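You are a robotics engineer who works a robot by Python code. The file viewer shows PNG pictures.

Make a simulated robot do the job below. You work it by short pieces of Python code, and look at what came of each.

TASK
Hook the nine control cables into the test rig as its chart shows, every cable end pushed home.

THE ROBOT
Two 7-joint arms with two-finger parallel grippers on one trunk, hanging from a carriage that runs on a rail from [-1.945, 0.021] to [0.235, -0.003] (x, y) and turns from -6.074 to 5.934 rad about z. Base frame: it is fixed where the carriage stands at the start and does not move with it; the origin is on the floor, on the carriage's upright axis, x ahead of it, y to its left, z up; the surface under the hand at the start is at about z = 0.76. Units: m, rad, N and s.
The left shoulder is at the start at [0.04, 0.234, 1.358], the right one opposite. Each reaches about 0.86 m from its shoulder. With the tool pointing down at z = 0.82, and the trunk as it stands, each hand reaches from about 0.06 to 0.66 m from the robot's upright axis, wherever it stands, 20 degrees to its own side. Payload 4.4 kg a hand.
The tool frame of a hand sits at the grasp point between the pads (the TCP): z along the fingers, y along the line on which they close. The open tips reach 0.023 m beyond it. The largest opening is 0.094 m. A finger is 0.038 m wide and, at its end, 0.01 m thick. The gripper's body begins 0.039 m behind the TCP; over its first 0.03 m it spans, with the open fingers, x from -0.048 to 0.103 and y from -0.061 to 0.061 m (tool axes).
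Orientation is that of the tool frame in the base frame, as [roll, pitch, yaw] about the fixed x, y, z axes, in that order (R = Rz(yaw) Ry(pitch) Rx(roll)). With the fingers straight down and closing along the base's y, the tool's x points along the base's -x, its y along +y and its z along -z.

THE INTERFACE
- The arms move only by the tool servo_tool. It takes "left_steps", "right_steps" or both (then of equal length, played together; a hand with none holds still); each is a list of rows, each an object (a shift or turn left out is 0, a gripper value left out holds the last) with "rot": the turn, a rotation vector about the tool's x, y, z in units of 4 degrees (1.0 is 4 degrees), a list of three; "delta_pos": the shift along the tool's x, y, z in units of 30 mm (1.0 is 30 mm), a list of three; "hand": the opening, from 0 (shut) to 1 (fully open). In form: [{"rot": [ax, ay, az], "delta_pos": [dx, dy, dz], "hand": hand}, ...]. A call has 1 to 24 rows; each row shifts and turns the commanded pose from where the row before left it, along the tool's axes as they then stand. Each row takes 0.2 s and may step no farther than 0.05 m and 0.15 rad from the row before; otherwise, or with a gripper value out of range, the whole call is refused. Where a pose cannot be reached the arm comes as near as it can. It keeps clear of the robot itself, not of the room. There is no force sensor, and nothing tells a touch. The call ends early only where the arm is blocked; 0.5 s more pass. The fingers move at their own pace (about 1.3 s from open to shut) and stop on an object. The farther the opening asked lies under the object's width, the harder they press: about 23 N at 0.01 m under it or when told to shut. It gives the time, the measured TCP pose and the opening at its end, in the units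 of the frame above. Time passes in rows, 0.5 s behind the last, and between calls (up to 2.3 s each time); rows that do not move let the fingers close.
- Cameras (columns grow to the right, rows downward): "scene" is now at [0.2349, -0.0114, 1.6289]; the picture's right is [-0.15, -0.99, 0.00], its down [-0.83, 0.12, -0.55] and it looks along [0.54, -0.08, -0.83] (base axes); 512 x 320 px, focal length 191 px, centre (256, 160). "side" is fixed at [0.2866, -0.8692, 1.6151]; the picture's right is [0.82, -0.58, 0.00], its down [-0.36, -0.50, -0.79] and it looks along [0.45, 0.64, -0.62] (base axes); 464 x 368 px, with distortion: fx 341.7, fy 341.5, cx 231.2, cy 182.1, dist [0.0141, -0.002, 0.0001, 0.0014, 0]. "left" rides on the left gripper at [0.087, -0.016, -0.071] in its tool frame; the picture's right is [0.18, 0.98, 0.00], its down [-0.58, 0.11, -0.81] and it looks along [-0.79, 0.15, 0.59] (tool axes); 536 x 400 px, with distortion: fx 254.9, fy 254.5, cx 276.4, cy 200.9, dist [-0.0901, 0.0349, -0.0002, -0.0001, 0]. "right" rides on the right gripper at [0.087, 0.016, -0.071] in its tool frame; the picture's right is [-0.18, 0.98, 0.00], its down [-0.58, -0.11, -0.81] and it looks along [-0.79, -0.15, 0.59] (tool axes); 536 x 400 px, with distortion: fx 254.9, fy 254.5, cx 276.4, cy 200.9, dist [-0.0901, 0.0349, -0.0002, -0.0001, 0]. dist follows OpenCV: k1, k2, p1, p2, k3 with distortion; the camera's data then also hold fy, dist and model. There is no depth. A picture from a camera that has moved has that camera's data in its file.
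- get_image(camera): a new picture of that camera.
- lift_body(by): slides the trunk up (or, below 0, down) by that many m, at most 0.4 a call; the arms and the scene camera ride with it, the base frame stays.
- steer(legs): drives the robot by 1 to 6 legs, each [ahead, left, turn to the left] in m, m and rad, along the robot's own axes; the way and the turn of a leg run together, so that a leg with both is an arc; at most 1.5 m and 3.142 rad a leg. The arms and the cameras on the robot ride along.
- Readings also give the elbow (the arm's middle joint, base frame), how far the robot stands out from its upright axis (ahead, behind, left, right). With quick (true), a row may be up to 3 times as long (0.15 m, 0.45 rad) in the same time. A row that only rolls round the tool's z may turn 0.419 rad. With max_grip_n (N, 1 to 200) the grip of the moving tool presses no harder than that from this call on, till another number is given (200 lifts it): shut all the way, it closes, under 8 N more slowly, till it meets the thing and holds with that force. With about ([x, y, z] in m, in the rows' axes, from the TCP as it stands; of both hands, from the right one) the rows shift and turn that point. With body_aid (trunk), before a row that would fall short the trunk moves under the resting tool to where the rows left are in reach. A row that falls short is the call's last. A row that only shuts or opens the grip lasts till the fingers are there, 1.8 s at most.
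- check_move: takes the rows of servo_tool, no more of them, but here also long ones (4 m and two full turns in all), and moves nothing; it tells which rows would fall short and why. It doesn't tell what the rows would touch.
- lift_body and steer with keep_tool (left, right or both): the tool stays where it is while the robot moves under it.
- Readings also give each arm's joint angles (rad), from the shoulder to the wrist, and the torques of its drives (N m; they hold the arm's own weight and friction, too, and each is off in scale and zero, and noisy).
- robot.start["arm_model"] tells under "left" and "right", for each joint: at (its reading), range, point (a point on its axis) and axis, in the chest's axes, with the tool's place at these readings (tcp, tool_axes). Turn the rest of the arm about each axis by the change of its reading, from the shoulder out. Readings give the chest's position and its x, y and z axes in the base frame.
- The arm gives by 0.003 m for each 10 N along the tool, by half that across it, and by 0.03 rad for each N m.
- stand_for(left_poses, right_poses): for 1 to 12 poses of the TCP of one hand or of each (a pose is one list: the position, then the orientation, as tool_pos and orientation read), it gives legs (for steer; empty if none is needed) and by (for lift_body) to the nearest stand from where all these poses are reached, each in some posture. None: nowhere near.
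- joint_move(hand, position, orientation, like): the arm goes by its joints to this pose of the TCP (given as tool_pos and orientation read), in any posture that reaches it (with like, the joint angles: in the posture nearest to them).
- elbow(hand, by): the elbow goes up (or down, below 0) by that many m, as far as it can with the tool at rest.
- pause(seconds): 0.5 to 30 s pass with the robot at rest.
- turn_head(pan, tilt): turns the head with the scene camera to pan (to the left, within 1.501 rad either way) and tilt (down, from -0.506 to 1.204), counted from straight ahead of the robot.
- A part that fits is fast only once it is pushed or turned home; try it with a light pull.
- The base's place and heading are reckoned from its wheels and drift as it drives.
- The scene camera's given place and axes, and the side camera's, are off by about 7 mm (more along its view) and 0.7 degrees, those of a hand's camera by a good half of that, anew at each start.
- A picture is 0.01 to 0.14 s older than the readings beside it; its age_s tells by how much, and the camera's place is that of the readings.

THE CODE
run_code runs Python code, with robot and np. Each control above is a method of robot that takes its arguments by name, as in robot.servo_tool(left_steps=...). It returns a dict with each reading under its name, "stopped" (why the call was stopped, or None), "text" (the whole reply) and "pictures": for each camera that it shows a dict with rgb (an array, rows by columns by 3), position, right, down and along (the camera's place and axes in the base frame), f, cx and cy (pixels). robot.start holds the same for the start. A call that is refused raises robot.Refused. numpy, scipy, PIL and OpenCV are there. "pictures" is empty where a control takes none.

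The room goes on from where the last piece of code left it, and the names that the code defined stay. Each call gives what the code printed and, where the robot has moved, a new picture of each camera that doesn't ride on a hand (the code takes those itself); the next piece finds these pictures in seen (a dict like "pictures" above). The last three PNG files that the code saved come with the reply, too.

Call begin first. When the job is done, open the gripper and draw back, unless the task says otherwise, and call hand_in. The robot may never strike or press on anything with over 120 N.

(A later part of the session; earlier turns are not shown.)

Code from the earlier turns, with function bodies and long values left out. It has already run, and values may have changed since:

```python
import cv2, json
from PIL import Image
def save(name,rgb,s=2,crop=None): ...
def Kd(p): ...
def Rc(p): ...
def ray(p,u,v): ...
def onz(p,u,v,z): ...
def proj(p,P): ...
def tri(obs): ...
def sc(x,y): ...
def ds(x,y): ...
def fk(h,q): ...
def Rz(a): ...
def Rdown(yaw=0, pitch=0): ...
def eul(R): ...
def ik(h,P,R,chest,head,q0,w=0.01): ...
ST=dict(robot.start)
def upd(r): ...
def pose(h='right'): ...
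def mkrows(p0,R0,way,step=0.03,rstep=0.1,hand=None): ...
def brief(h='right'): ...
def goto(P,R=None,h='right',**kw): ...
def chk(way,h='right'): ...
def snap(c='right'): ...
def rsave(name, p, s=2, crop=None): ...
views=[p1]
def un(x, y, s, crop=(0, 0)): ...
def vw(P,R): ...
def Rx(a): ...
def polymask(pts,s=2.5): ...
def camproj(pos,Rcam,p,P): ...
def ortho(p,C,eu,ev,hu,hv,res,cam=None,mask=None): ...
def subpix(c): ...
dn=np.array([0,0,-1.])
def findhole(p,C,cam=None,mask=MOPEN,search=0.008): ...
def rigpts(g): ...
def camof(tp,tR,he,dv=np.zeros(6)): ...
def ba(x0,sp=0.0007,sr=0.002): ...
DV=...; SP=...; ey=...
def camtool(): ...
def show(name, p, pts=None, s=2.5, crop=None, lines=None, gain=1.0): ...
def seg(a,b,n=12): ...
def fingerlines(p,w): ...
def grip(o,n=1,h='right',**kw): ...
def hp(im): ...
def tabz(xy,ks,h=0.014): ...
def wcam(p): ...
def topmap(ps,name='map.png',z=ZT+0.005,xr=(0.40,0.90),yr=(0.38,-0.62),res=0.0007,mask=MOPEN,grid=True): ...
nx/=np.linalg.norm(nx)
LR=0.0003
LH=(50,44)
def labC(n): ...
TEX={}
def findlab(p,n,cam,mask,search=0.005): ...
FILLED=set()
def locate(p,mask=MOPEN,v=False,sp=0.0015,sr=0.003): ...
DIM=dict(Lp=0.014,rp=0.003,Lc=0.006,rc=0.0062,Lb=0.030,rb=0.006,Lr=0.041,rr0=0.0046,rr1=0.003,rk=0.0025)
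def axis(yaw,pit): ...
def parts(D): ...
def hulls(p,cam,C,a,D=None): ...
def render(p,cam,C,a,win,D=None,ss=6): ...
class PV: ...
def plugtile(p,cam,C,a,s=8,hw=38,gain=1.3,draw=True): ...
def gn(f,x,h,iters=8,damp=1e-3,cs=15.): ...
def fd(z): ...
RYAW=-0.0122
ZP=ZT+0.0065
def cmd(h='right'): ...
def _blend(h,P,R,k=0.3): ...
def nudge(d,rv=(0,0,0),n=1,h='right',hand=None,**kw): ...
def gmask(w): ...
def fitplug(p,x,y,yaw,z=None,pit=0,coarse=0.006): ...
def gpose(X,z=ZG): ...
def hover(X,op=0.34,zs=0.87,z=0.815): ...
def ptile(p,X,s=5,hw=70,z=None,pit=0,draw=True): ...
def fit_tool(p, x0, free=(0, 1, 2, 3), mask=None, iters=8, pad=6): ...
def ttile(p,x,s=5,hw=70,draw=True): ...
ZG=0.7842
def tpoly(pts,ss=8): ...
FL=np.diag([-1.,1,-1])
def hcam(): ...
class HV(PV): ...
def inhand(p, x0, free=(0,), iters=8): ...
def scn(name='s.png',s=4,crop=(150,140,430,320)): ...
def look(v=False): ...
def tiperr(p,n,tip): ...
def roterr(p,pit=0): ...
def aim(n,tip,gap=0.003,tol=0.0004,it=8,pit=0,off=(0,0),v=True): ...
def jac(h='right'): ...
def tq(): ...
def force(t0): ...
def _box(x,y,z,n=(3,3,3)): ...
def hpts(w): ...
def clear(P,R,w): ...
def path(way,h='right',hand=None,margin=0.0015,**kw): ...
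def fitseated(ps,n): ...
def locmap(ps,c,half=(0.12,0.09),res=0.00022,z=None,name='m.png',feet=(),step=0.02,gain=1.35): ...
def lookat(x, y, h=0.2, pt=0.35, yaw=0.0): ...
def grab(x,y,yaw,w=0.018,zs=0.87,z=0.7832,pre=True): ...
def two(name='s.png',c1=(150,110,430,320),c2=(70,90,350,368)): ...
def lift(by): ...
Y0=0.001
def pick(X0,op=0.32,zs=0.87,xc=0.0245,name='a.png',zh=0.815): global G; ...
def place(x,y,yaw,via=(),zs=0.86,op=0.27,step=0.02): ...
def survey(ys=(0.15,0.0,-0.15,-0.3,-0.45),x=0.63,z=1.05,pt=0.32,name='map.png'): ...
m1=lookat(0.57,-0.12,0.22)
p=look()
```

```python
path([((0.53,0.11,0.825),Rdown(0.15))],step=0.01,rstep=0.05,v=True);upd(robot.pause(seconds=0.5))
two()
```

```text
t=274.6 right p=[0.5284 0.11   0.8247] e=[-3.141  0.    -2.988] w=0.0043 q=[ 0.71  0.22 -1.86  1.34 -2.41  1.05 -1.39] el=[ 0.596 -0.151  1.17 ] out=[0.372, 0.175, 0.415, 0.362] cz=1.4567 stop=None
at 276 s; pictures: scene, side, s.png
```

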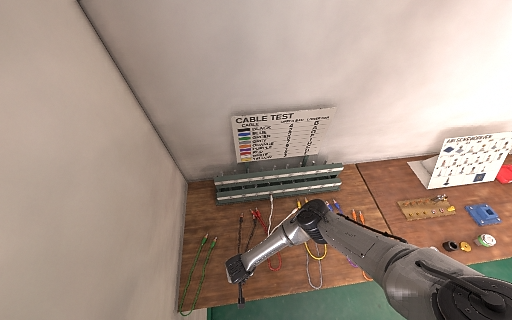

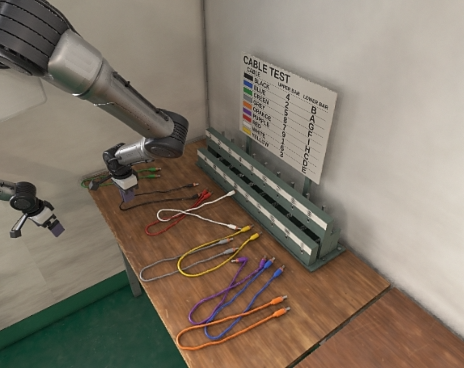

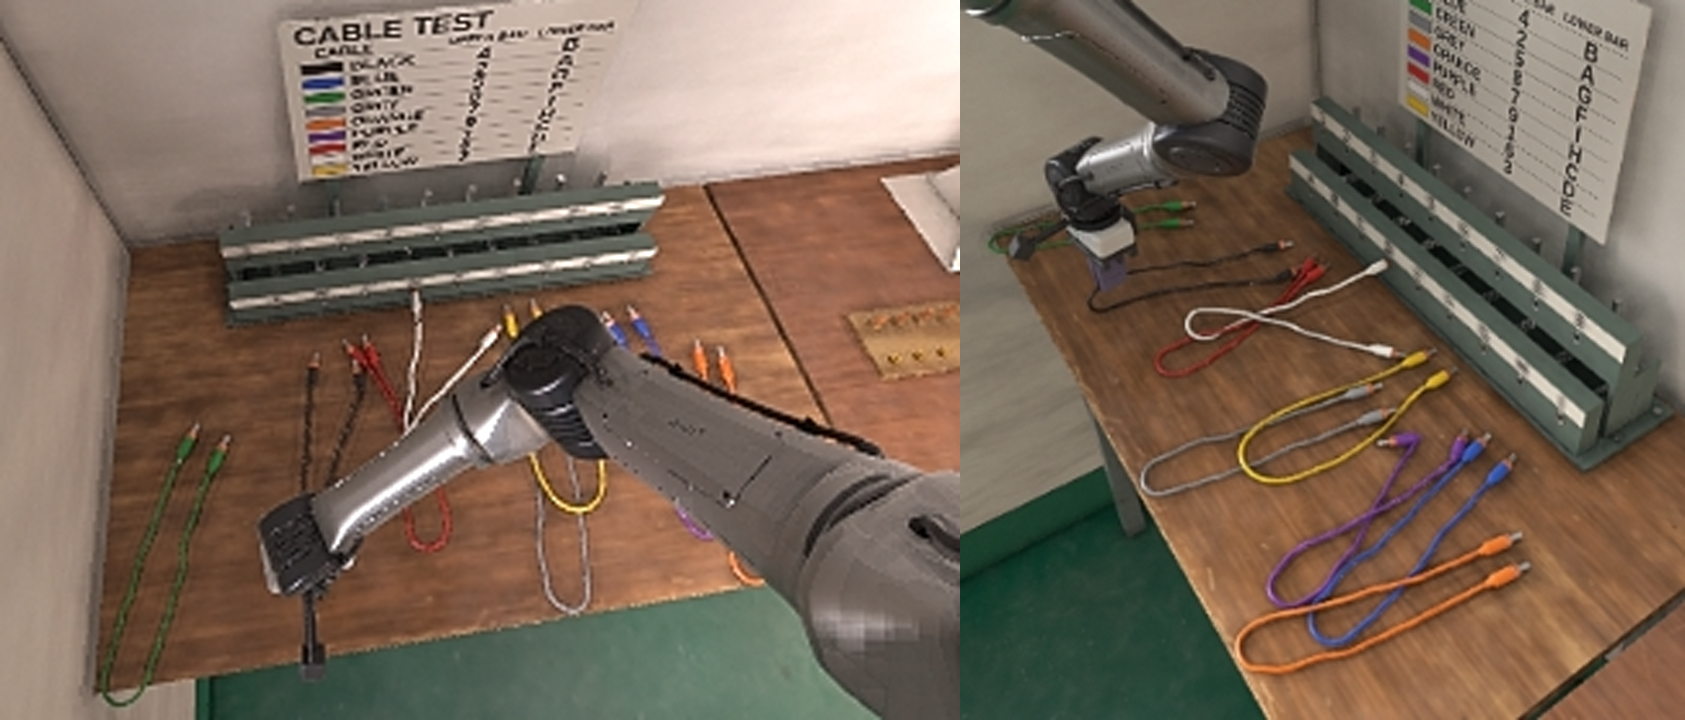

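```python
path([((0.505,0.13,0.815),Rdown(0.15)),((0.50,0.145,0.787),Rdown(0.1))],step=0.008,v=True)
grip(0.2,2)
goto((0.52,0.145,0.90),None,step=0.02)
goto((0.64,0.14,1.2),Rdown(0,0.2),hand=1.0)
lift(1.258-ST['chest position'][2])
ps=survey()
```

```text
t=278.6 right p=[0.4996 0.1439 0.7881] e=[-3.137  0.002 -3.041] w=0.0043 q=[ 0.64  0.06 -1.85  1.1  -2.41  0.99 -1.38] el=[ 0.555 -0.109  1.15 ] out=[0.357, 0.175, 0.415, 0.307] cz=1.4567 stop=None
t=287.0 right p=[0.6409 0.1418 1.0007] e=[ 3.141 -0.199  3.138] w=0.0935 q=[ 1.2   0.42 -1.4   1.84 -1.7   1.62 -1.34] el=[ 0.713 -0.182  1.139] out=[0.515, 0.174, 0.413, 0.424] cz=1.2613 stop=None
at 293 s; pictures: scene, side, map.png
```

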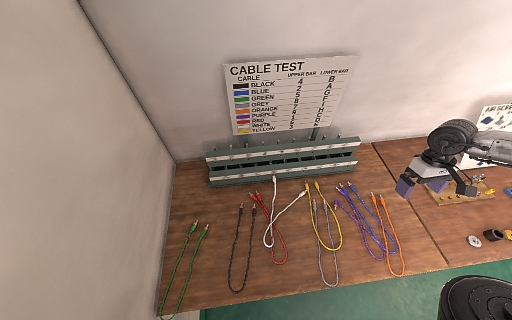

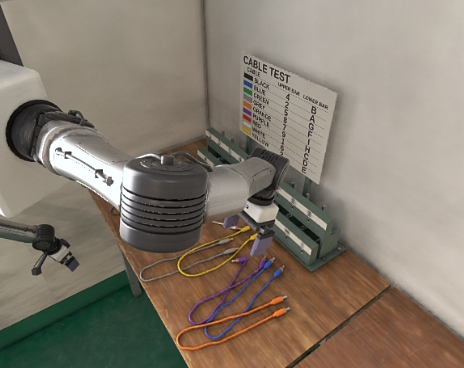

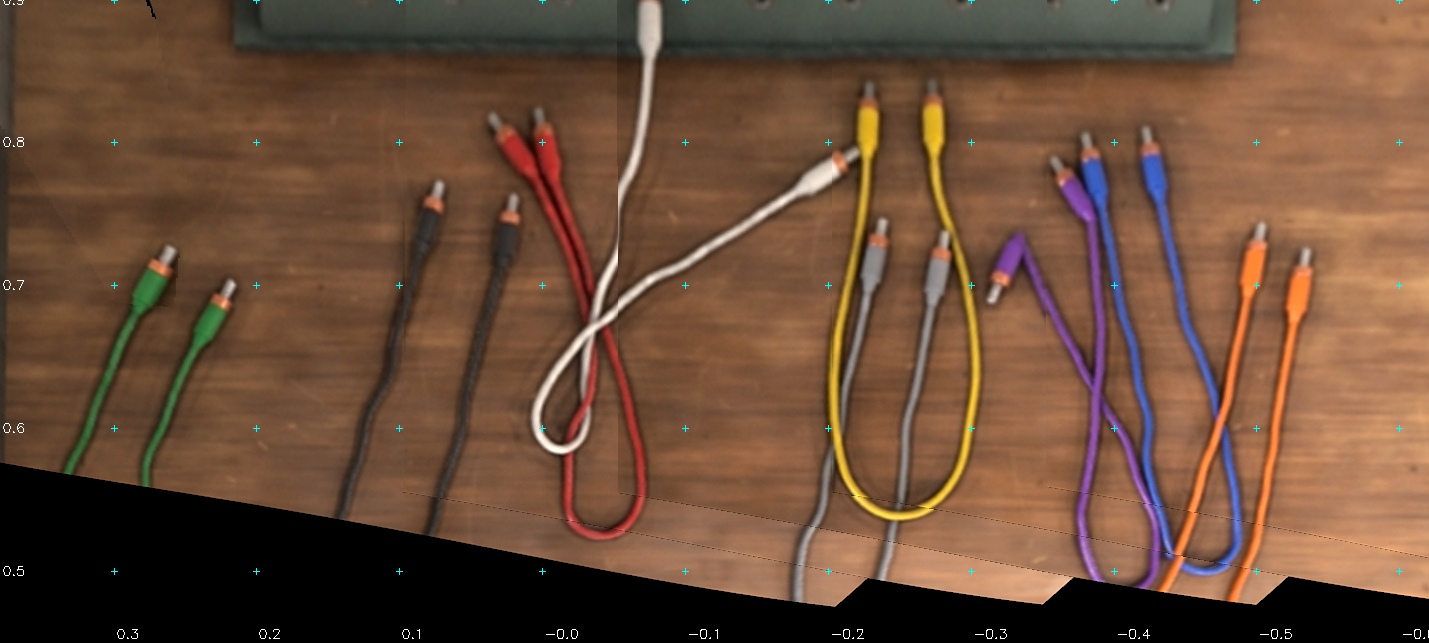

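```python
goto((0.72,-0.2,0.95),Rdown(-0.3))
G=pick([0.788,-0.210,-1.05],op=0.27)
```

```text
hover [ 0.7871 -0.209  -0.9992] 10.1 1 [ 0.   1.5 -0.7]
pick [ 0.7867 -0.2089 -1.0048] open fit [ 23.61   0.59 -15.55  -4.61   0.  ] 10.6 zr -15.7 n 0 w 0.0119 held x 23.61 7.1
at 303 s; pictures: scene, side, a.png
```

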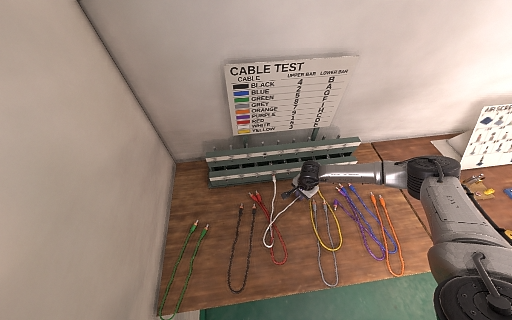

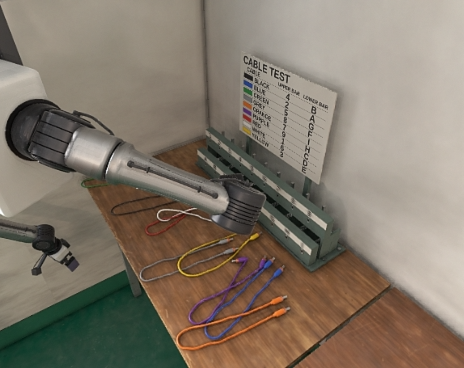

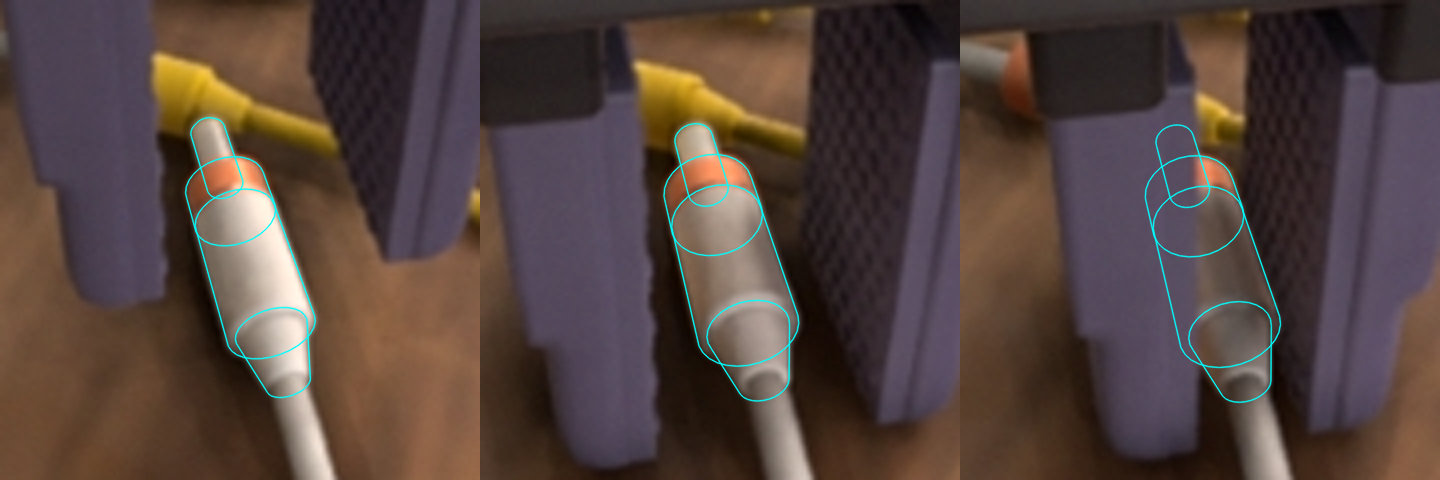

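```python
place(0.81,0.20,0.65,via=[((0.79,-0.13,0.895),Rdown(-0.6)),((0.815,-0.02,0.895),Rdown(0)),((0.81,0.09,0.895),Rdown(0.4))],zs=0.89)
goto((0.78,0.1,0.92),Rdown(0))
G=pick([0.829,-0.228,0.0],zs=0.90)
```

```text
hover [ 0.826  -0.2277 -0.044 ] 5.4 2 [-0.9 -0.9  0.2]
pick [ 0.826  -0.2281 -0.0466] open fit [ 24.86   2.03 -14.49  -7.36   0.  ] 7.6 zr -15.64 n 2 w 0.012 held x 25.29 5.5
at 326 s; pictures: scene, side, a.png
```

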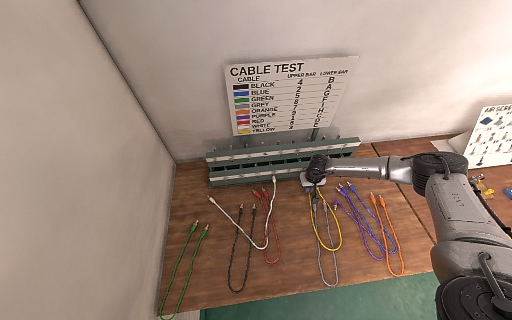

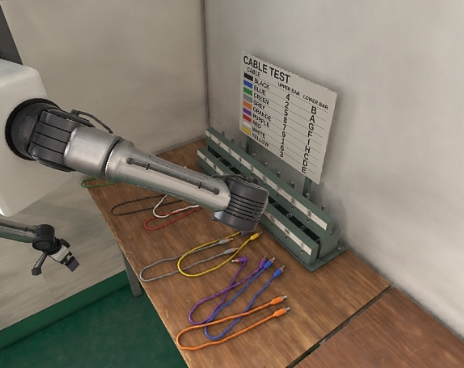

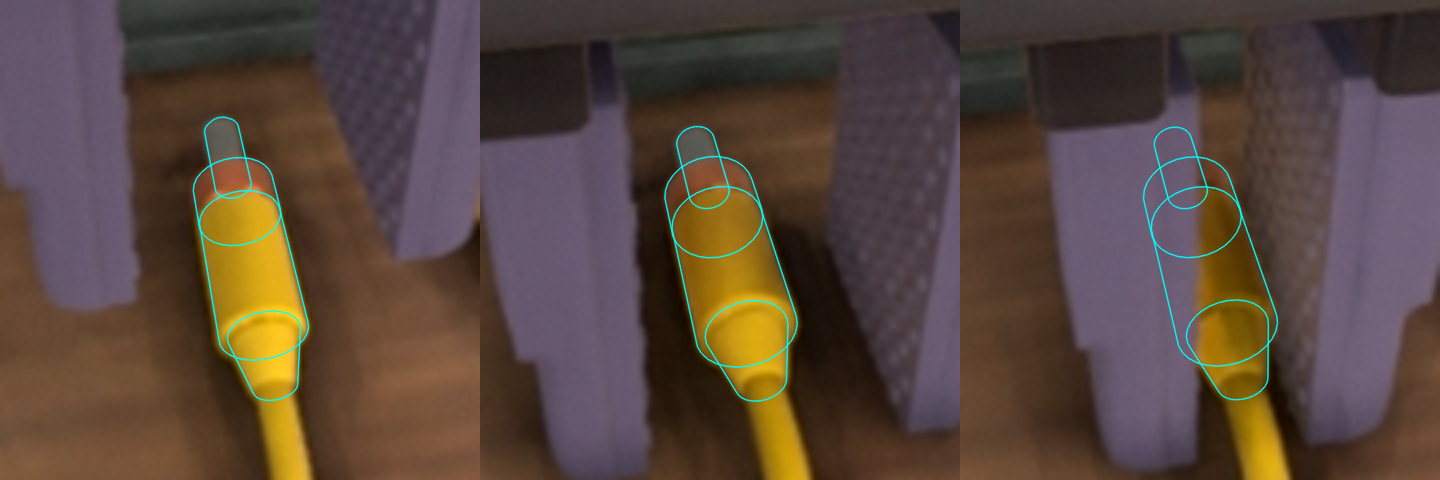

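```python
LOG={}
def tipof(): return np.array([G['x']+0.014,Y0,G['z']])
def front(n,via=(),zs=None,gap=0.014,step=0.02):
    tip=tipof();R=Rdown(RYAW);P=SP[n]-nx*gap-R@FL@tip;p0,_=cmd()
    zs=P[2]+0.01 if zs is None else zs
    path([((p0[0],p0[1],zs),None)]+list(via)+[((P[0]-0.012,P[1],max(zs,P[2])),R),(P,R)],step=step)
    p=look(True);xi,s,_=inhand(p,[G['x'],Y0,G['z'],0,0]);xp,s2,_=inhand(p,[G['x'],Y0,G['z'],0,0],(0,4))
    print('in hand x',round(xi[0]*1e3,2),'was',round(G['x']*1e3,2),'pitch fit',xp[4].round(3),'w',ST['right_grip_width'])
    Image.fromarray(np.hstack([show(None,q,s=5,crop=(235,190,305,290),gain=1.6) for q in (G['p'],p)])).save('g.png')
    return abs(xi[0]-G['x'])<0.0012
def enter(n,offs=((0,0),(0,0.001),(0,-0.001),(0,0.002),(0,-0.002)),pit=0):
    global T0,C0
    tip=tipof()
    for off in offs:
        p,ok=aim(n,tip,gap=0.003,off=off,pit=pit,v=False,tol=0.0005)
        T0=tq();e=tiperr(p,n,tip);C0=e[0];print('aimed',ok,(e*1e3).round(2),p['n'],(p['sd']*1e3).round(2))
        for k in range(3):
            d=0.0015-C0 if k==0 else 0.0025
            nudge(nx*d);C0+=d;p=look();e=tiperr(p,n,tip);F=force(T0)
            print('   ',round(C0*1e3,1),(e*1e3).round(2),F.round(1))
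        if e[0]>0.0038: return True
        nudge(-nx*(C0+0.003),n=2)
    return False
def home(n,Fmax=17):
    global C0
    tip=tipof();out=[]
    for i in range(14):
        d=0.003 if i<3 else 0.0015
        nudge(nx*d);C0+=d;p=look();e=tiperr(p,n,tip);F=force(T0)
        out.append(f"{C0*1e3:.0f}:{e[0]*1e3:.1f}/{F[0]:.0f}N")
        if (F[0]>Fmax and e[0]>0.0118) or F[0]>24 or C0-e[0]>0.0135: break
    print('push',' '.join(out),'end',(e*1e3).round(2))
    nudge(-nx*(C0-e[0]-0.001),n=2);p=look();e2=tiperr(p,n,tip);print('relaxed',(e2*1e3).round(2),force(T0).round(1))
    LOG[n]=dict(e=e,G=dict(G));return e[0]>0.0118
def release(n,name='a.png'):
    grip(0.32,2);FILLED.add(n);iv=[look()]
    nudge((0,0,0.02),n=2);nudge((0,0,0.02),n=2);iv.append(look())
    nudge(np.array([-0.005,0.0,0.012]),n=1);grip(0.8,1)
    P,_=cmd();goto((P[0]-0.012,P[1]-0.035,P[2]),None);iv.append(look())
    x,e,s=fitseated(iv,n);print('seated',n,(e*1e3).round(2),x[3:].round(3),round(s,1),[q['n'] for q in iv])
    Image.fromarray(np.hstack([plugtile(p,p['cam'],x[:3],axis(*x[3:]),5,34,draw=d,gain=1.5) for p,d in zip(iv+iv[:1],(0,0,0,1))])).save(name)
    LOG[n]['seat']=e;return e
if front('E') and enter('E') and home('E'): release('E')
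```

```text
loc C G LH H rms 0.01 dv [-0.7 -0.3 -0.2  0.4  0.4  0.5] sd [0.08 0.19 0.15]
in hand x 26.61 was 25.29 pitch fit -0.024 w 0.012
at 328 s; pictures: scene, side, g.png
```

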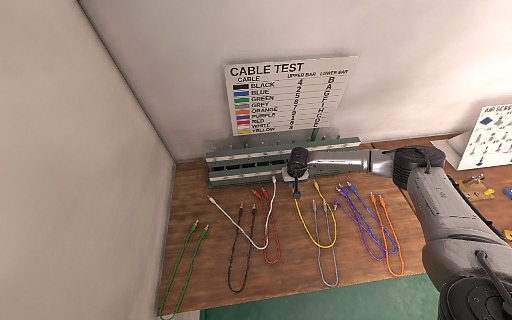

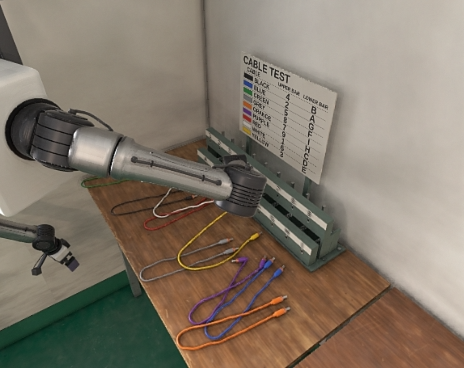

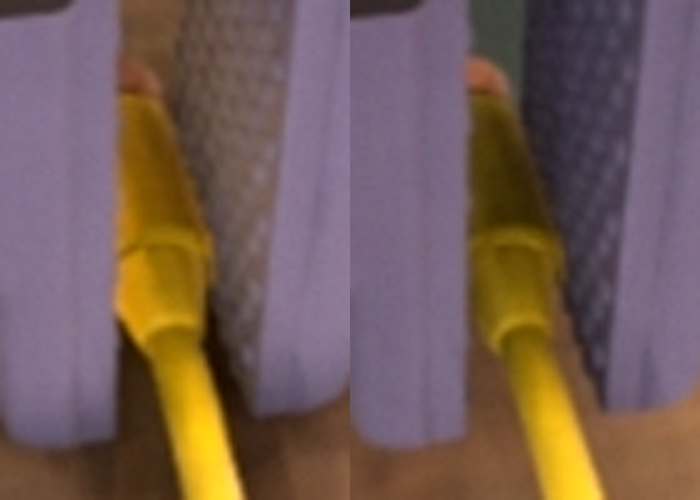

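```python
if enter('E') and home('E'): release('E')
```

```text
aimed True [-3.96  0.28  0.3 ] 6 [0.04 0.09 0.06]
    1.5 [ 1.83  0.01 -0.04] [ 0.7 -0.2  0.6]
    4.0 [ 2.74  0.08 -0.14] [ 2.  -2.5  2.3]
    6.5 [ 4.39  0.09 -0.14] [ 4.  -1.6  1.3]
push 10:7.3/5N 12:9.0/9N 16:9.9/13N 17:13.0/10N 19:14.2/11N 20:14.2/14N 22:14.4/18N end [14.44  0.01 -0.69]
relaxed [14.26  0.09 -0.56] [ 6.2 -1.5  0.2]
seated E [-0.36 -0.06 -0.75] [-0.018 -0.051] 10.8 [3, 9, 8]
at 342 s; pictures: scene, side, a.png
```

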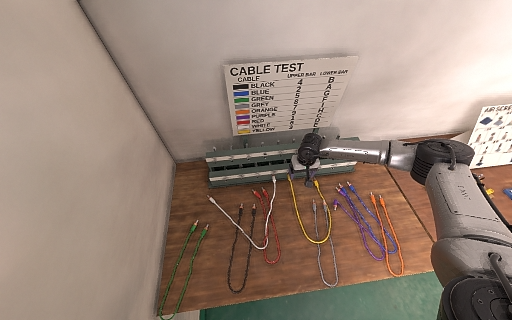

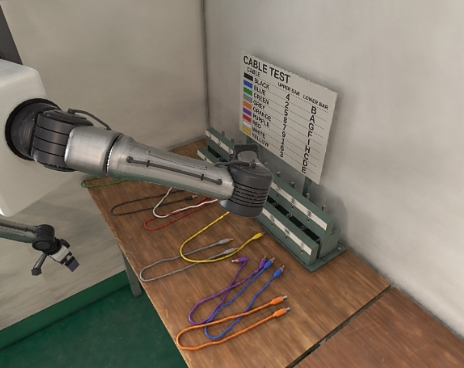

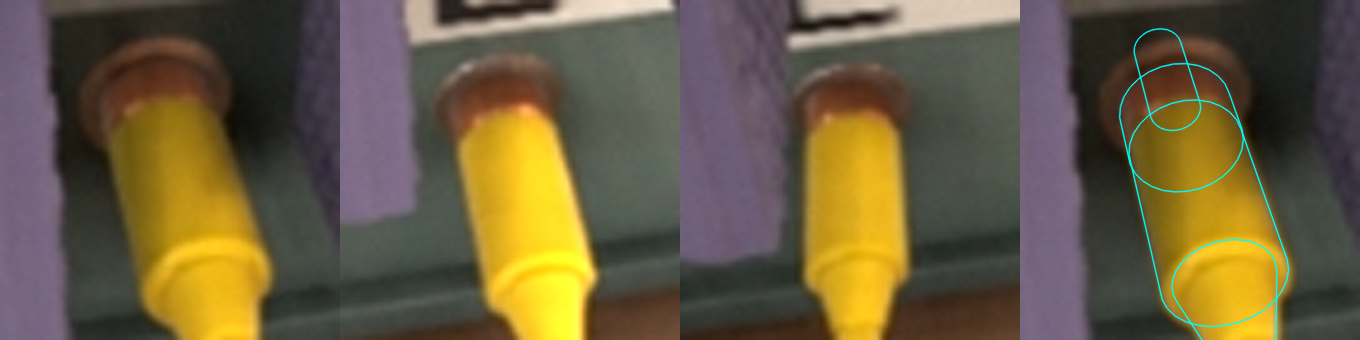

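```python
def fitseated(ps,n):
    x=np.array([-0.0003,RYAW,0.01])
    for it in range(2):
        l=[PV(p,p['cam'],SP[n]+nx*x[0],axis(*x[1:]),p['mask'],pad=4) for p in ps]
        x,r=gn(lambda x:np.concatenate([v.res(SP[n]+nx*x[0],axis(*x[1:]),dict(DIM,Lp=0.0011)) for v in l if v.ok]),x,[3e-4,0.015,0.015])
    return np.r_[SP[n]+nx*x[0],x[1:]],np.array([x[0],0,0]),r.std()
def front(n,via=(),zs=None,gap=0.014,step=0.02):
    tip=tipof();R=Rdown(RYAW);P=SP[n]-nx*gap-R@FL@tip;p0,_=cmd()
    zs=P[2]+0.01 if zs is None else zs
    path([((p0[0],p0[1],zs),None)]+list(via)+[((P[0]-0.012,P[1],max(zs,P[2])),R),(P,R)],step=step)
    p=look(True);xi,s,_=inhand(p,[G['x'],Y0,G['z'],0,0]);xp,s2,_=inhand(p,[G['x'],Y0,G['z'],0,0],(0,4))
    print('in hand x',round(xi[0]*1e3,2),'was',round(G['x']*1e3,2),'pitch fit',xp[4].round(3),'w',ST['right_grip_width'])
    Image.fromarray(np.hstack([show(None,q,s=5,crop=(235,190,305,290),gain=1.6) for q in (G['p'],p)])).save('g.png')
    return abs(xi[0]-G['x'])<0.002
def over(x,y,h=0.26,half=(0.13,0.10),res=0.00028,**kw):
    p0,_=cmd()
    if p0[0]>0.79: goto((0.79,p0[1],max(p0[2],0.90)),None)
    m=lookat(x-0.02,y,h,pt=0.3);locmap([m],(x,y),half,res=res,z=ZP,**kw);return m
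m1=over(0.73,-0.28)
```

```text
at 344 s; pictures: scene, side, m.png
```

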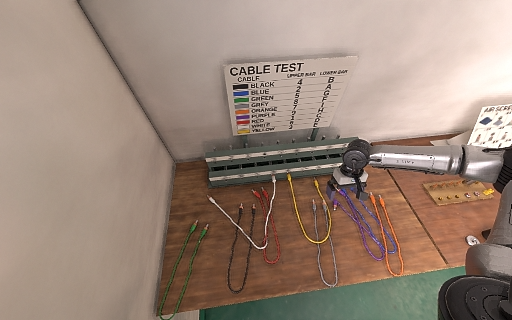

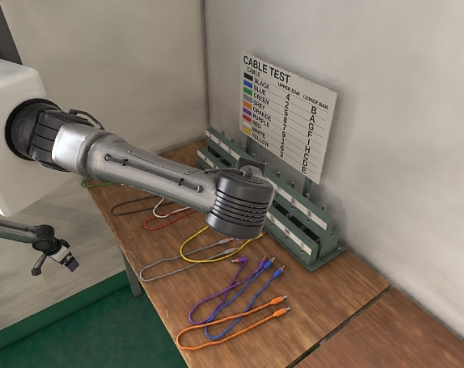

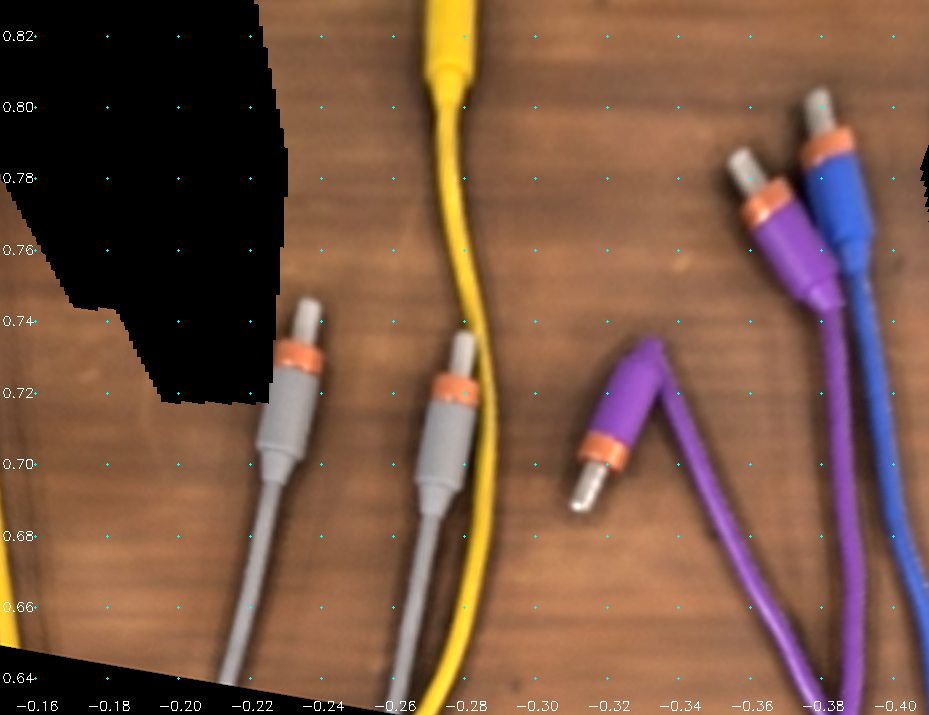

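```python
G=pick([0.7335,-0.2345,-0.17],op=0.30,name='p.png')
if front('F') and enter('F') and home('F'): release('F')
```

```text
hover [ 0.7323 -0.2347 -0.2058] 5.4 1 [-0.2  0.8  0.3]
pick [ 0.7325 -0.2346 -0.2087] open fit [ 22.4    1.44 -15.31  -7.76   0.  ] 6.9 zr -15.7 n 0 w 0.012 held x 23.03 5.6
loc H LI I rms 0.05 dv [-1.6  0.1  0.  -2.3 -0.4 -1.9] sd [0.72 0.44 0.56]
in hand x 23.03 was 23.03 pitch fit -0.034 w 0.012
aimed True [-2.2  -0.    0.24] 5 [0.29 0.15 0.28]
    1.5 [ 1.43  0.49 -0.  ] [0.7 0.5 0.7]
    4.0 [3.68 0.08 0.37] [ 1.6  1.2 -0.1]
    6.5 [4.34 0.04 0.3 ] [ 2.8  1.7 -0.5]
push 10:7.3/4N 12:8.3/7N 16:11.1/9N 17:13.0/9N 19:13.6/11N 20:13.6/13N 22:13.7/18N end [13.69  0.15  0.13]
relaxed [13.7   0.11  0.14] [ 5.2  1.5 -2. ]
seated F [0.28 0.   0.  ] [-0.015 -0.021] 10.7 [3, 9, 5]
at 369 s; pictures: scene, side, p.png, g.png, a.png
```

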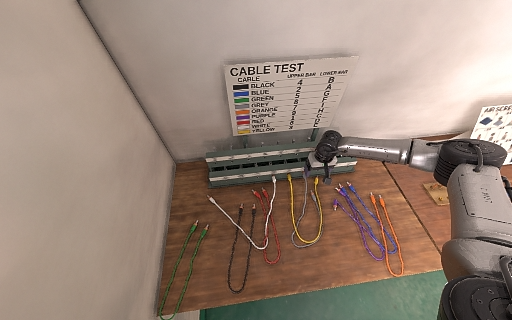

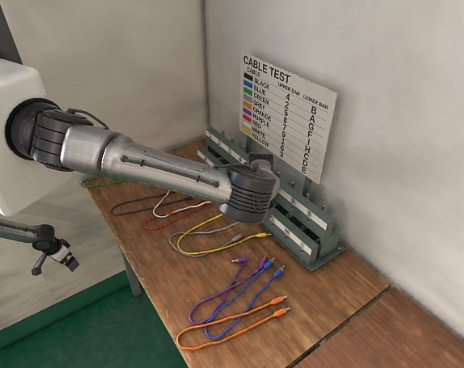

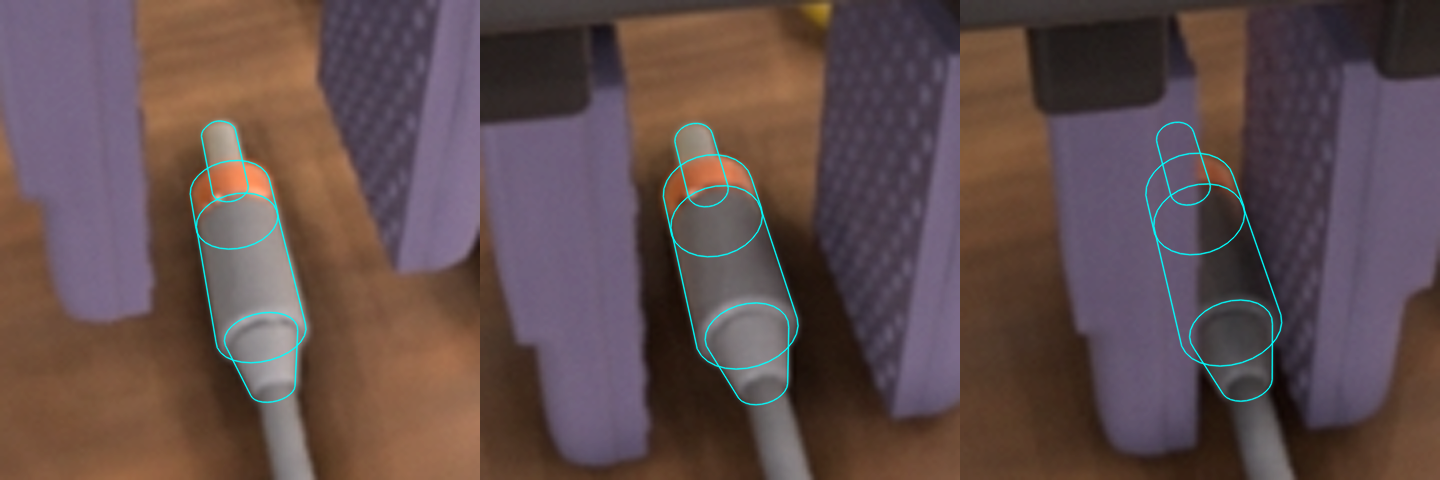

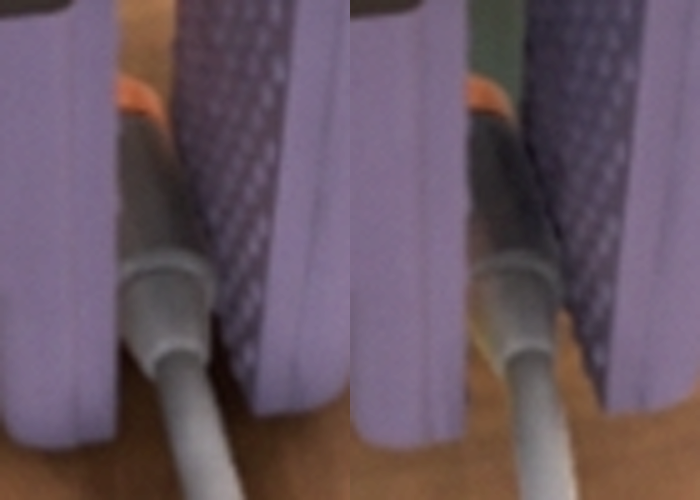

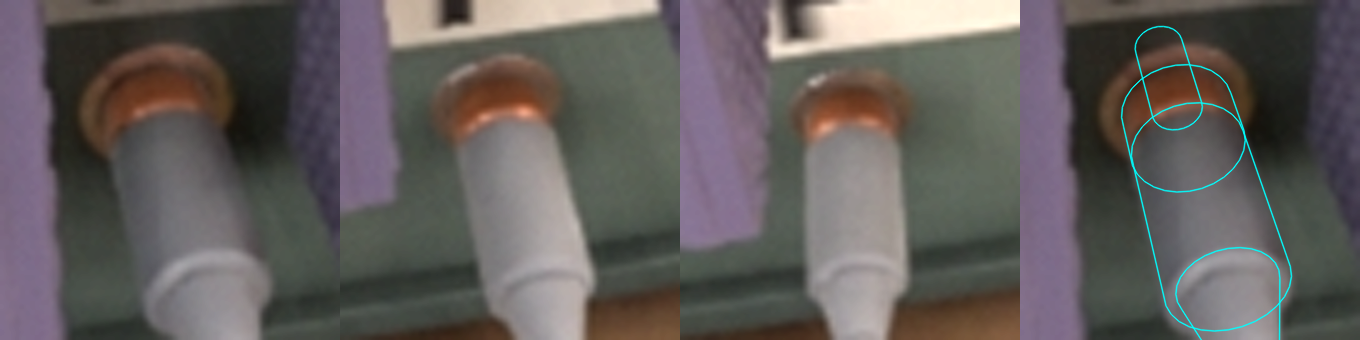

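```python
def findlab(p,n,cam,mask,search=0.005):
    m=int(search/LR)
    v=labC(n)-cam[0];d=np.linalg.norm(v)
    if v@nx/d<0.35 or d>0.42: return None
    im,ok=ortho(p,labC(n),ey,dn,(LH[0]+m)*LR,(LH[1]+m)*LR,LR,cam,mask)
    if ok.mean()<0.4: return None
    k=min(m,8)*2+1
    tm=cv2.erode(ok,np.ones((k,k),np.uint8))[m:-m,m:-m].astype(np.float32)
    T=TEX[n];gy,gx=np.gradient(T)
    if tm.mean()<0.4 or (gx**2*tm).sum()<0.4*(gx**2).sum() or (gy**2*tm).sum()<0.3*(gy**2).sum(): return None
    g=im.astype(np.float32).mean(2);N=tm.sum();Tz=((T-(T*tm).sum()/N)*tm).astype(np.float32)
    cc=lambda a,b:cv2.matchTemplate(a,b,cv2.TM_CCORR)
    g=g-g.mean();c=cc(g,Tz)/np.sqrt(np.maximum(cc(g*g,tm)-cc(g,tm)**2/N,1e-3)*(Tz**2).sum())
    x,y,s=subpix(c)
    if s<0.9: return None
    return camproj(*cam,p,labC(n)+ey*(x-m)*LR+dn*(y-m)*LR)[0],s
for k in (3,5,13):
    q=dict(views[k]);locate(q,v=True);print('   ',((q['dv']-DV[k])*1e3).round(2))
ps=survey()
```

```text
loc LC C LE LG G LH H L8 8 rms 0.11 dv [-0.7  0.3  0.8 -1.6  0.8 -0.5] sd [0.05 0.09 0.06]
    [ 0.01  0.07  0.01 -0.35  0.49 -0.39]
loc LG G LH LI I rms 0.04 dv [-0.4 -0.2  0.1 -1.4 -0.9 -0.5] sd [0.17 0.15 0.17]
    [-0.17  0.11  0.07 -1.   -1.02 -0.81]
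loc LA A LB B LD L4 L5 5 rms 0.09 dv [ 0.3  1.3  0.3  0.2  1.4 -0.1] sd [0.21 0.08 0.18]
    [ 0.    0.05  0.19 -0.47  1.97 -0.31]
at 377 s; pictures: scene, side, map.png
```

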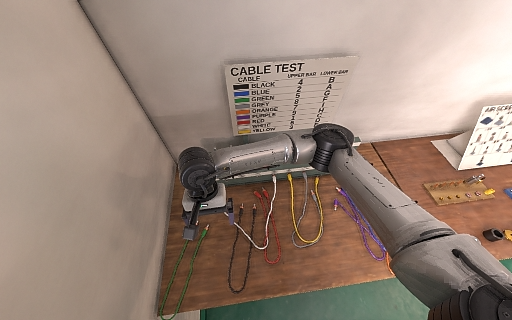

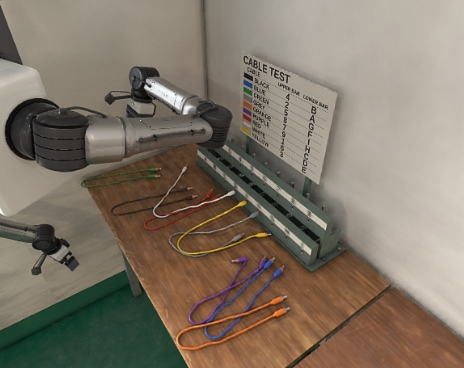

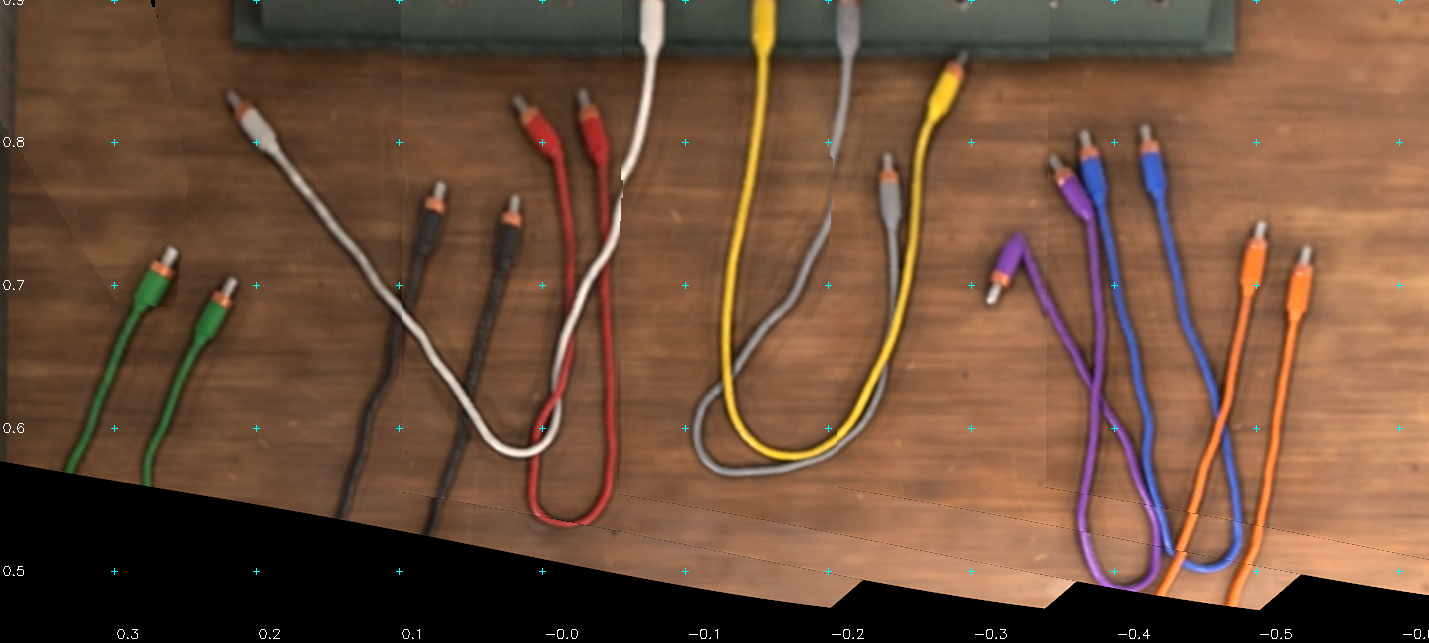

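```python
def pick(X0,op=0.32,zs=0.87,xc=0.0245,name='p.png',zh=0.815,hy=None):
    global G
    X0=np.array(X0,float)
    def gp(X,z,dv):
        yw=X[2] if hy is None else hy
        a=axis(yw,0);n=np.array([-a[1],a[0],0])
        return np.array([X[0],X[1],z])-axis(X[2],0)*0.016-a*(xc-0.016)-n*Y0-np.r_[dv[:2],0],Rdown(yw)
    P,R=gp(X0,zh,np.zeros(3));p0,_=cmd()
    path([((p0[0],p0[1],max(p0[2],zs)),None),((P[0],P[1],zs),R)],hand=op);path([(P,R)],hand=op,step=0.02)
    p=look();X,s=fitplug(p,*X0);Xh=X.copy();print('hover',X,round(s,1))
    if np.hypot(*(X[:2]-X0[:2]))>0.012 or abs(X[2]-X0[2])>0.4:
        Image.fromarray(ptile(p,X)).save(name);raise Exception('plug not where expected')
    P,R=gp(X,0.803,p['dv']);path([(P,R)],step=0.01)
    p1=look();X,s=fitplug(p1,*X,coarse=0)
    P,R=gp(X,ZG,p1['dv']);path([(P,R)],step=0.007,margin=-0.001)
    ry=0 if hy is None else X[2]-hy
    p2=look();x,s=fit_tool(p2,[xc,Y0+0.016*np.sin(ry),-0.0158,ry,0])
    zr=ZP-p2['vp'][2]+0.0005
    w=grip(0,2);p3=look()
    z=0.65*(x[2]-0.0002)+0.35*zr if abs(x[2]-zr)<0.0025 else zr
    x0=x[0]+0.016*(1-np.cos(x[3]))
    c=[inhand(p3,[x0+d,Y0,z,0,0]) for d in((0,) if hy is None else (-0.002,0,0.002))];xi,si,ca=min(c,key=lambda t:t[1])
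    G=dict(open=x,z=z,x=xi[0],p=p3,w=w)
    print('pick',X,'open fit',(x*1e3).round(2),round(s,1),'zr',round(zr*1e3,2),'n',p2['n'],'w',w,'held x',round(xi[0]*1e3,2),round(si,1))
    Image.fromarray(np.hstack([ptile(p,Xh,3,60),ttile(p2,x,3,60),ttile(p3,xi,3,60)])).save(name)
    if not 0.0105<w<0.013: raise Exception('bad grip width')
    return G
goto((0.75,0.03,0.93),Rdown(0.2))
G=pick([0.822,0.009,0.6],op=0.31,hy=0.3)
if front('C') and enter('C') and home('C'): release('C')
```

```text
hover [0.8156 0.0066 0.4656] 8.5
pick [0.814  0.0079 0.4932] open fit [ 24.43   5.01 -16.78 158.61   0.  ] 7.2 zr -15.8 n 1 w 0.0119 held x 24.8 5.2
loc A B LE LF L6 6 rms 0.07 dv [-0.2 -1.  -0.6  0.  -1.8 -0.8] sd [0.06 0.11 0.1 ]
in hand x 24.8 was 24.8 pitch fit 0.044 w 0.0119
aimed True [-3.49  0.26  0.25] 6 [0.06 0.1  0.08]
    1.5 [0.45 0.3  0.2 ] [ 2.8  1.7 -1.5]
    4.0 [1.21 0.28 0.2 ] [ 6.6  1.9 -3.2]
    6.5 [1.99 0.27 0.21] [ 8.7  2.5 -1.9]
aimed True [-3.34  0.19  0.89] 6 [0.06 0.11 0.09]
    1.5 [ 0.24  0.22 -0.51] [ 1.7 -1.2  0.6]
    4.0 [ 0.77  0.18 -0.68] [ 4.1 -0.4  0.3]
    6.5 [ 1.78  0.07 -1.85] [ 8.6 -0.9  0.6]
aimed True [-4.08  0.1  -0.52] 6 [0.06 0.1  0.09]
    1.5 [ 0.61  0.14 -1.04] [ 3.2 -0.  -2.9]
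    4.0 [ 1.19  0.19 -1.3 ] [ 6.3  1.2 -3.3]
    6.5 [ 1.74  0.14 -2.  ] [10.2  1.4 -4.5]
aimed True [-1.82 -0.03  2.12] 7 [0.05 0.08 0.07]
    1.5 [-1.72  0.01  3.08] [ 4.   2.  -2.3]
    4.0 [-0.38  0.03  3.07] [ 7.6  2.3 -4.7]
    6.5 [-0.22  0.05  3.06] [11.1  1.9 -6.2]
aimed False [-3.76  0.02 -3.15] 6 [0.06 0.1  0.09]
    1.5 [-0.65  0.03 -3.07] [ 6.1  0.7 -2.3]
    4.0 [ 0.17  0.   -3.02] [ 9.2  0.6 -5.2]
    6.5 [ 0.62 -0.03 -2.92] [11.5  1.3 -6.2]
at 414 s; pictures: scene, side, p.png, g.png
```

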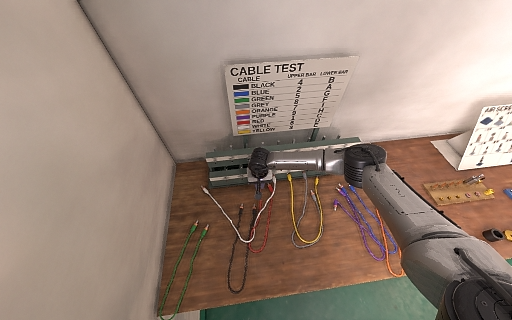

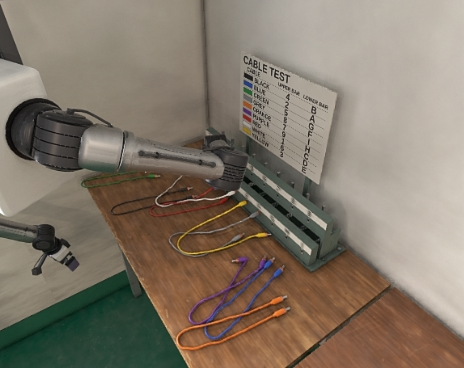

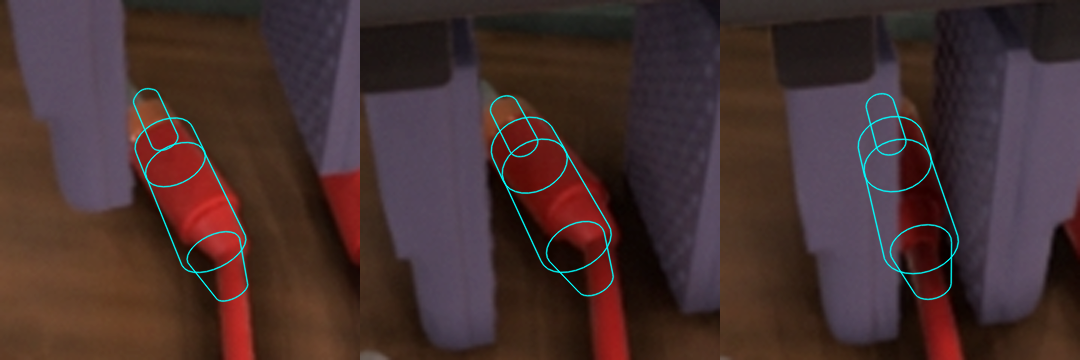

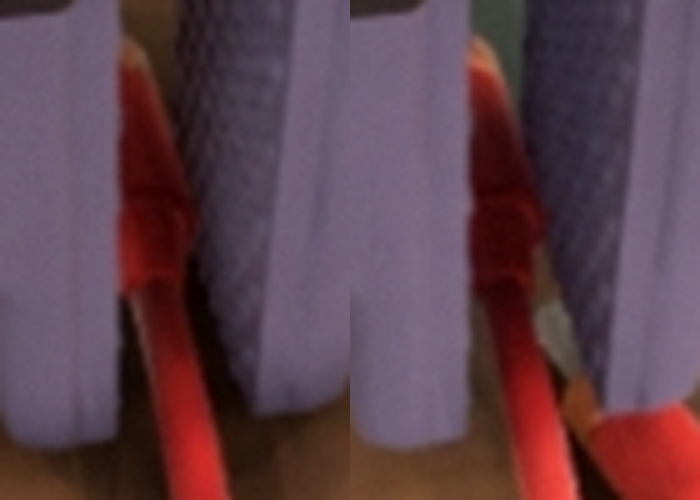

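```python
p=look(True);print((tiperr(p,'C',tipof())*1e3).round(2),force(T0).round(1))
for q in (G['p'],p):
    c=[inhand(q,[x,Y0,G['z'],0,0]) for x in (0.028,0.031,0.034)];print([(round(a[0][0]*1e3,2),round(a[1],2)) for a in c])
    xb=min(c,key=lambda t:t[1])[0];print(inhand(q,xb,(0,4))[:2])
Image.fromarray(np.hstack([show(None,q,s=7,crop=(235,175,305,275),gain=1.8) for q in (G['p'],p)])).save('g.png')
```

```text
loc A B LE LF L6 6 rms 0.12 dv [ 0.4  0.7 -0.1  0.3 -1.1 -0.5] sd [0.06 0.1  0.08]
[ 0.89 -0.05 -2.27] [-5.8 -0.7  0.2]
[(np.float64(32.89), np.float64(3.65)), (np.float64(33.17), np.float64(3.58)), (np.float64(33.15), np.float64(3.57))]
(array([ 0.0331,  0.001 , -0.0166,  0.    ,  0.0394]), np.float64(3.4303464832418906))
[(np.float64(28.12), np.float64(3.96)), (np.float64(33.25), np.float64(3.51)), (np.float64(33.56), np.float64(3.51))]
(array([ 0.0334,  0.001 , -0.0166,  0.    ,  0.0301]), np.float64(3.451040104588688))
at 414 s; pictures: g.png
```

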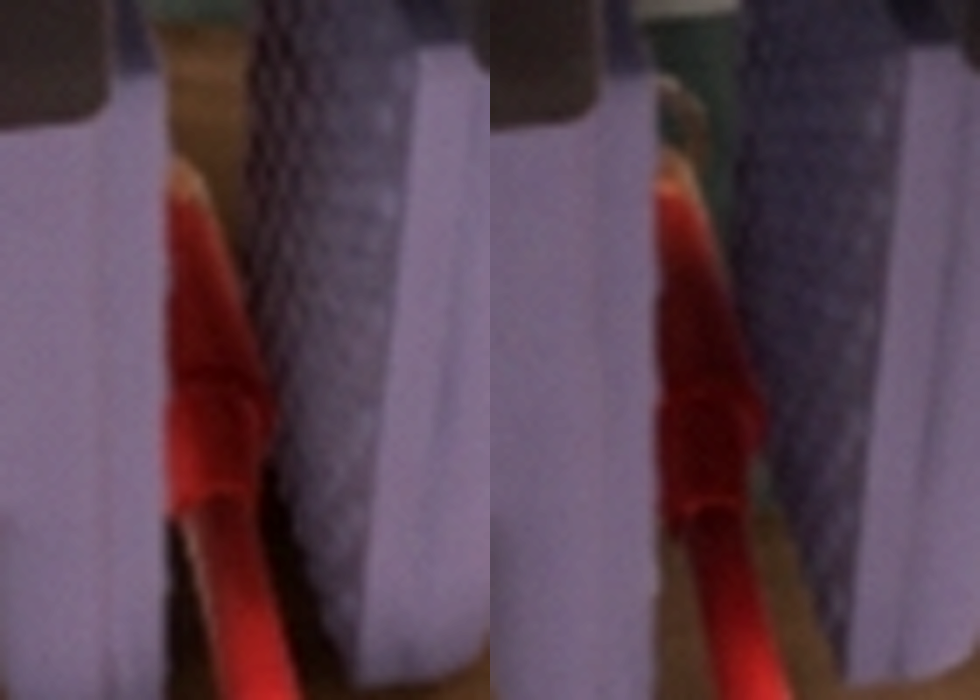

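```python
G['x']=0.0332
nudge(nx*0.0035+np.array([0,0,0.0018]),n=2);p=look();e=tiperr(p,'C',tipof());print((e*1e3).round(2),force(T0).round(1))
C0=e[0]
def home(n,Fmax=17):
    global C0
    tip=tipof();out=[]
    for i in range(14):
        d=0.003 if C0<0.0135 else 0.0015
        nudge(nx*d);C0+=d;p=look();e=tiperr(p,n,tip);F=force(T0)
        out.append(f"{C0*1e3:.0f}:{e[0]*1e3:.1f}/{F[0]:.0f}N")
        if (F[0]>Fmax and e[0]>0.0118) or F[0]>22 or C0-e[0]>0.0135: break
    print('push',' '.join(out),'end',(e*1e3).round(2))
    nudge(-nx*(C0-e[0]-0.0005),n=2);p=look();e2=tiperr(p,n,tip);print('relaxed',(e2*1e3).round(2),force(T0).round(1))
    LOG[n]=dict(e=e,G=dict(G));return e[0]>0.0118
if home('C'): release('C')
```

```text
[ 9.21 -0.09 -1.88] [-2.5 -0.4  1.8]
push 12:9.2/3N 15:9.7/8N 17:12.4/8N 18:13.8/8N 20:14.2/9N 21:14.2/12N 23:14.2/17N 24:14.3/17N end [14.26  0.08 -1.96]
relaxed [14.46  0.04 -1.66] [1.1 0.7 0.5]
seated C [-0.51  0.    0.  ] [-0.015  0.023] 8.7 [5, 12, 10]
at 425 s; pictures: scene, side, a.png
```

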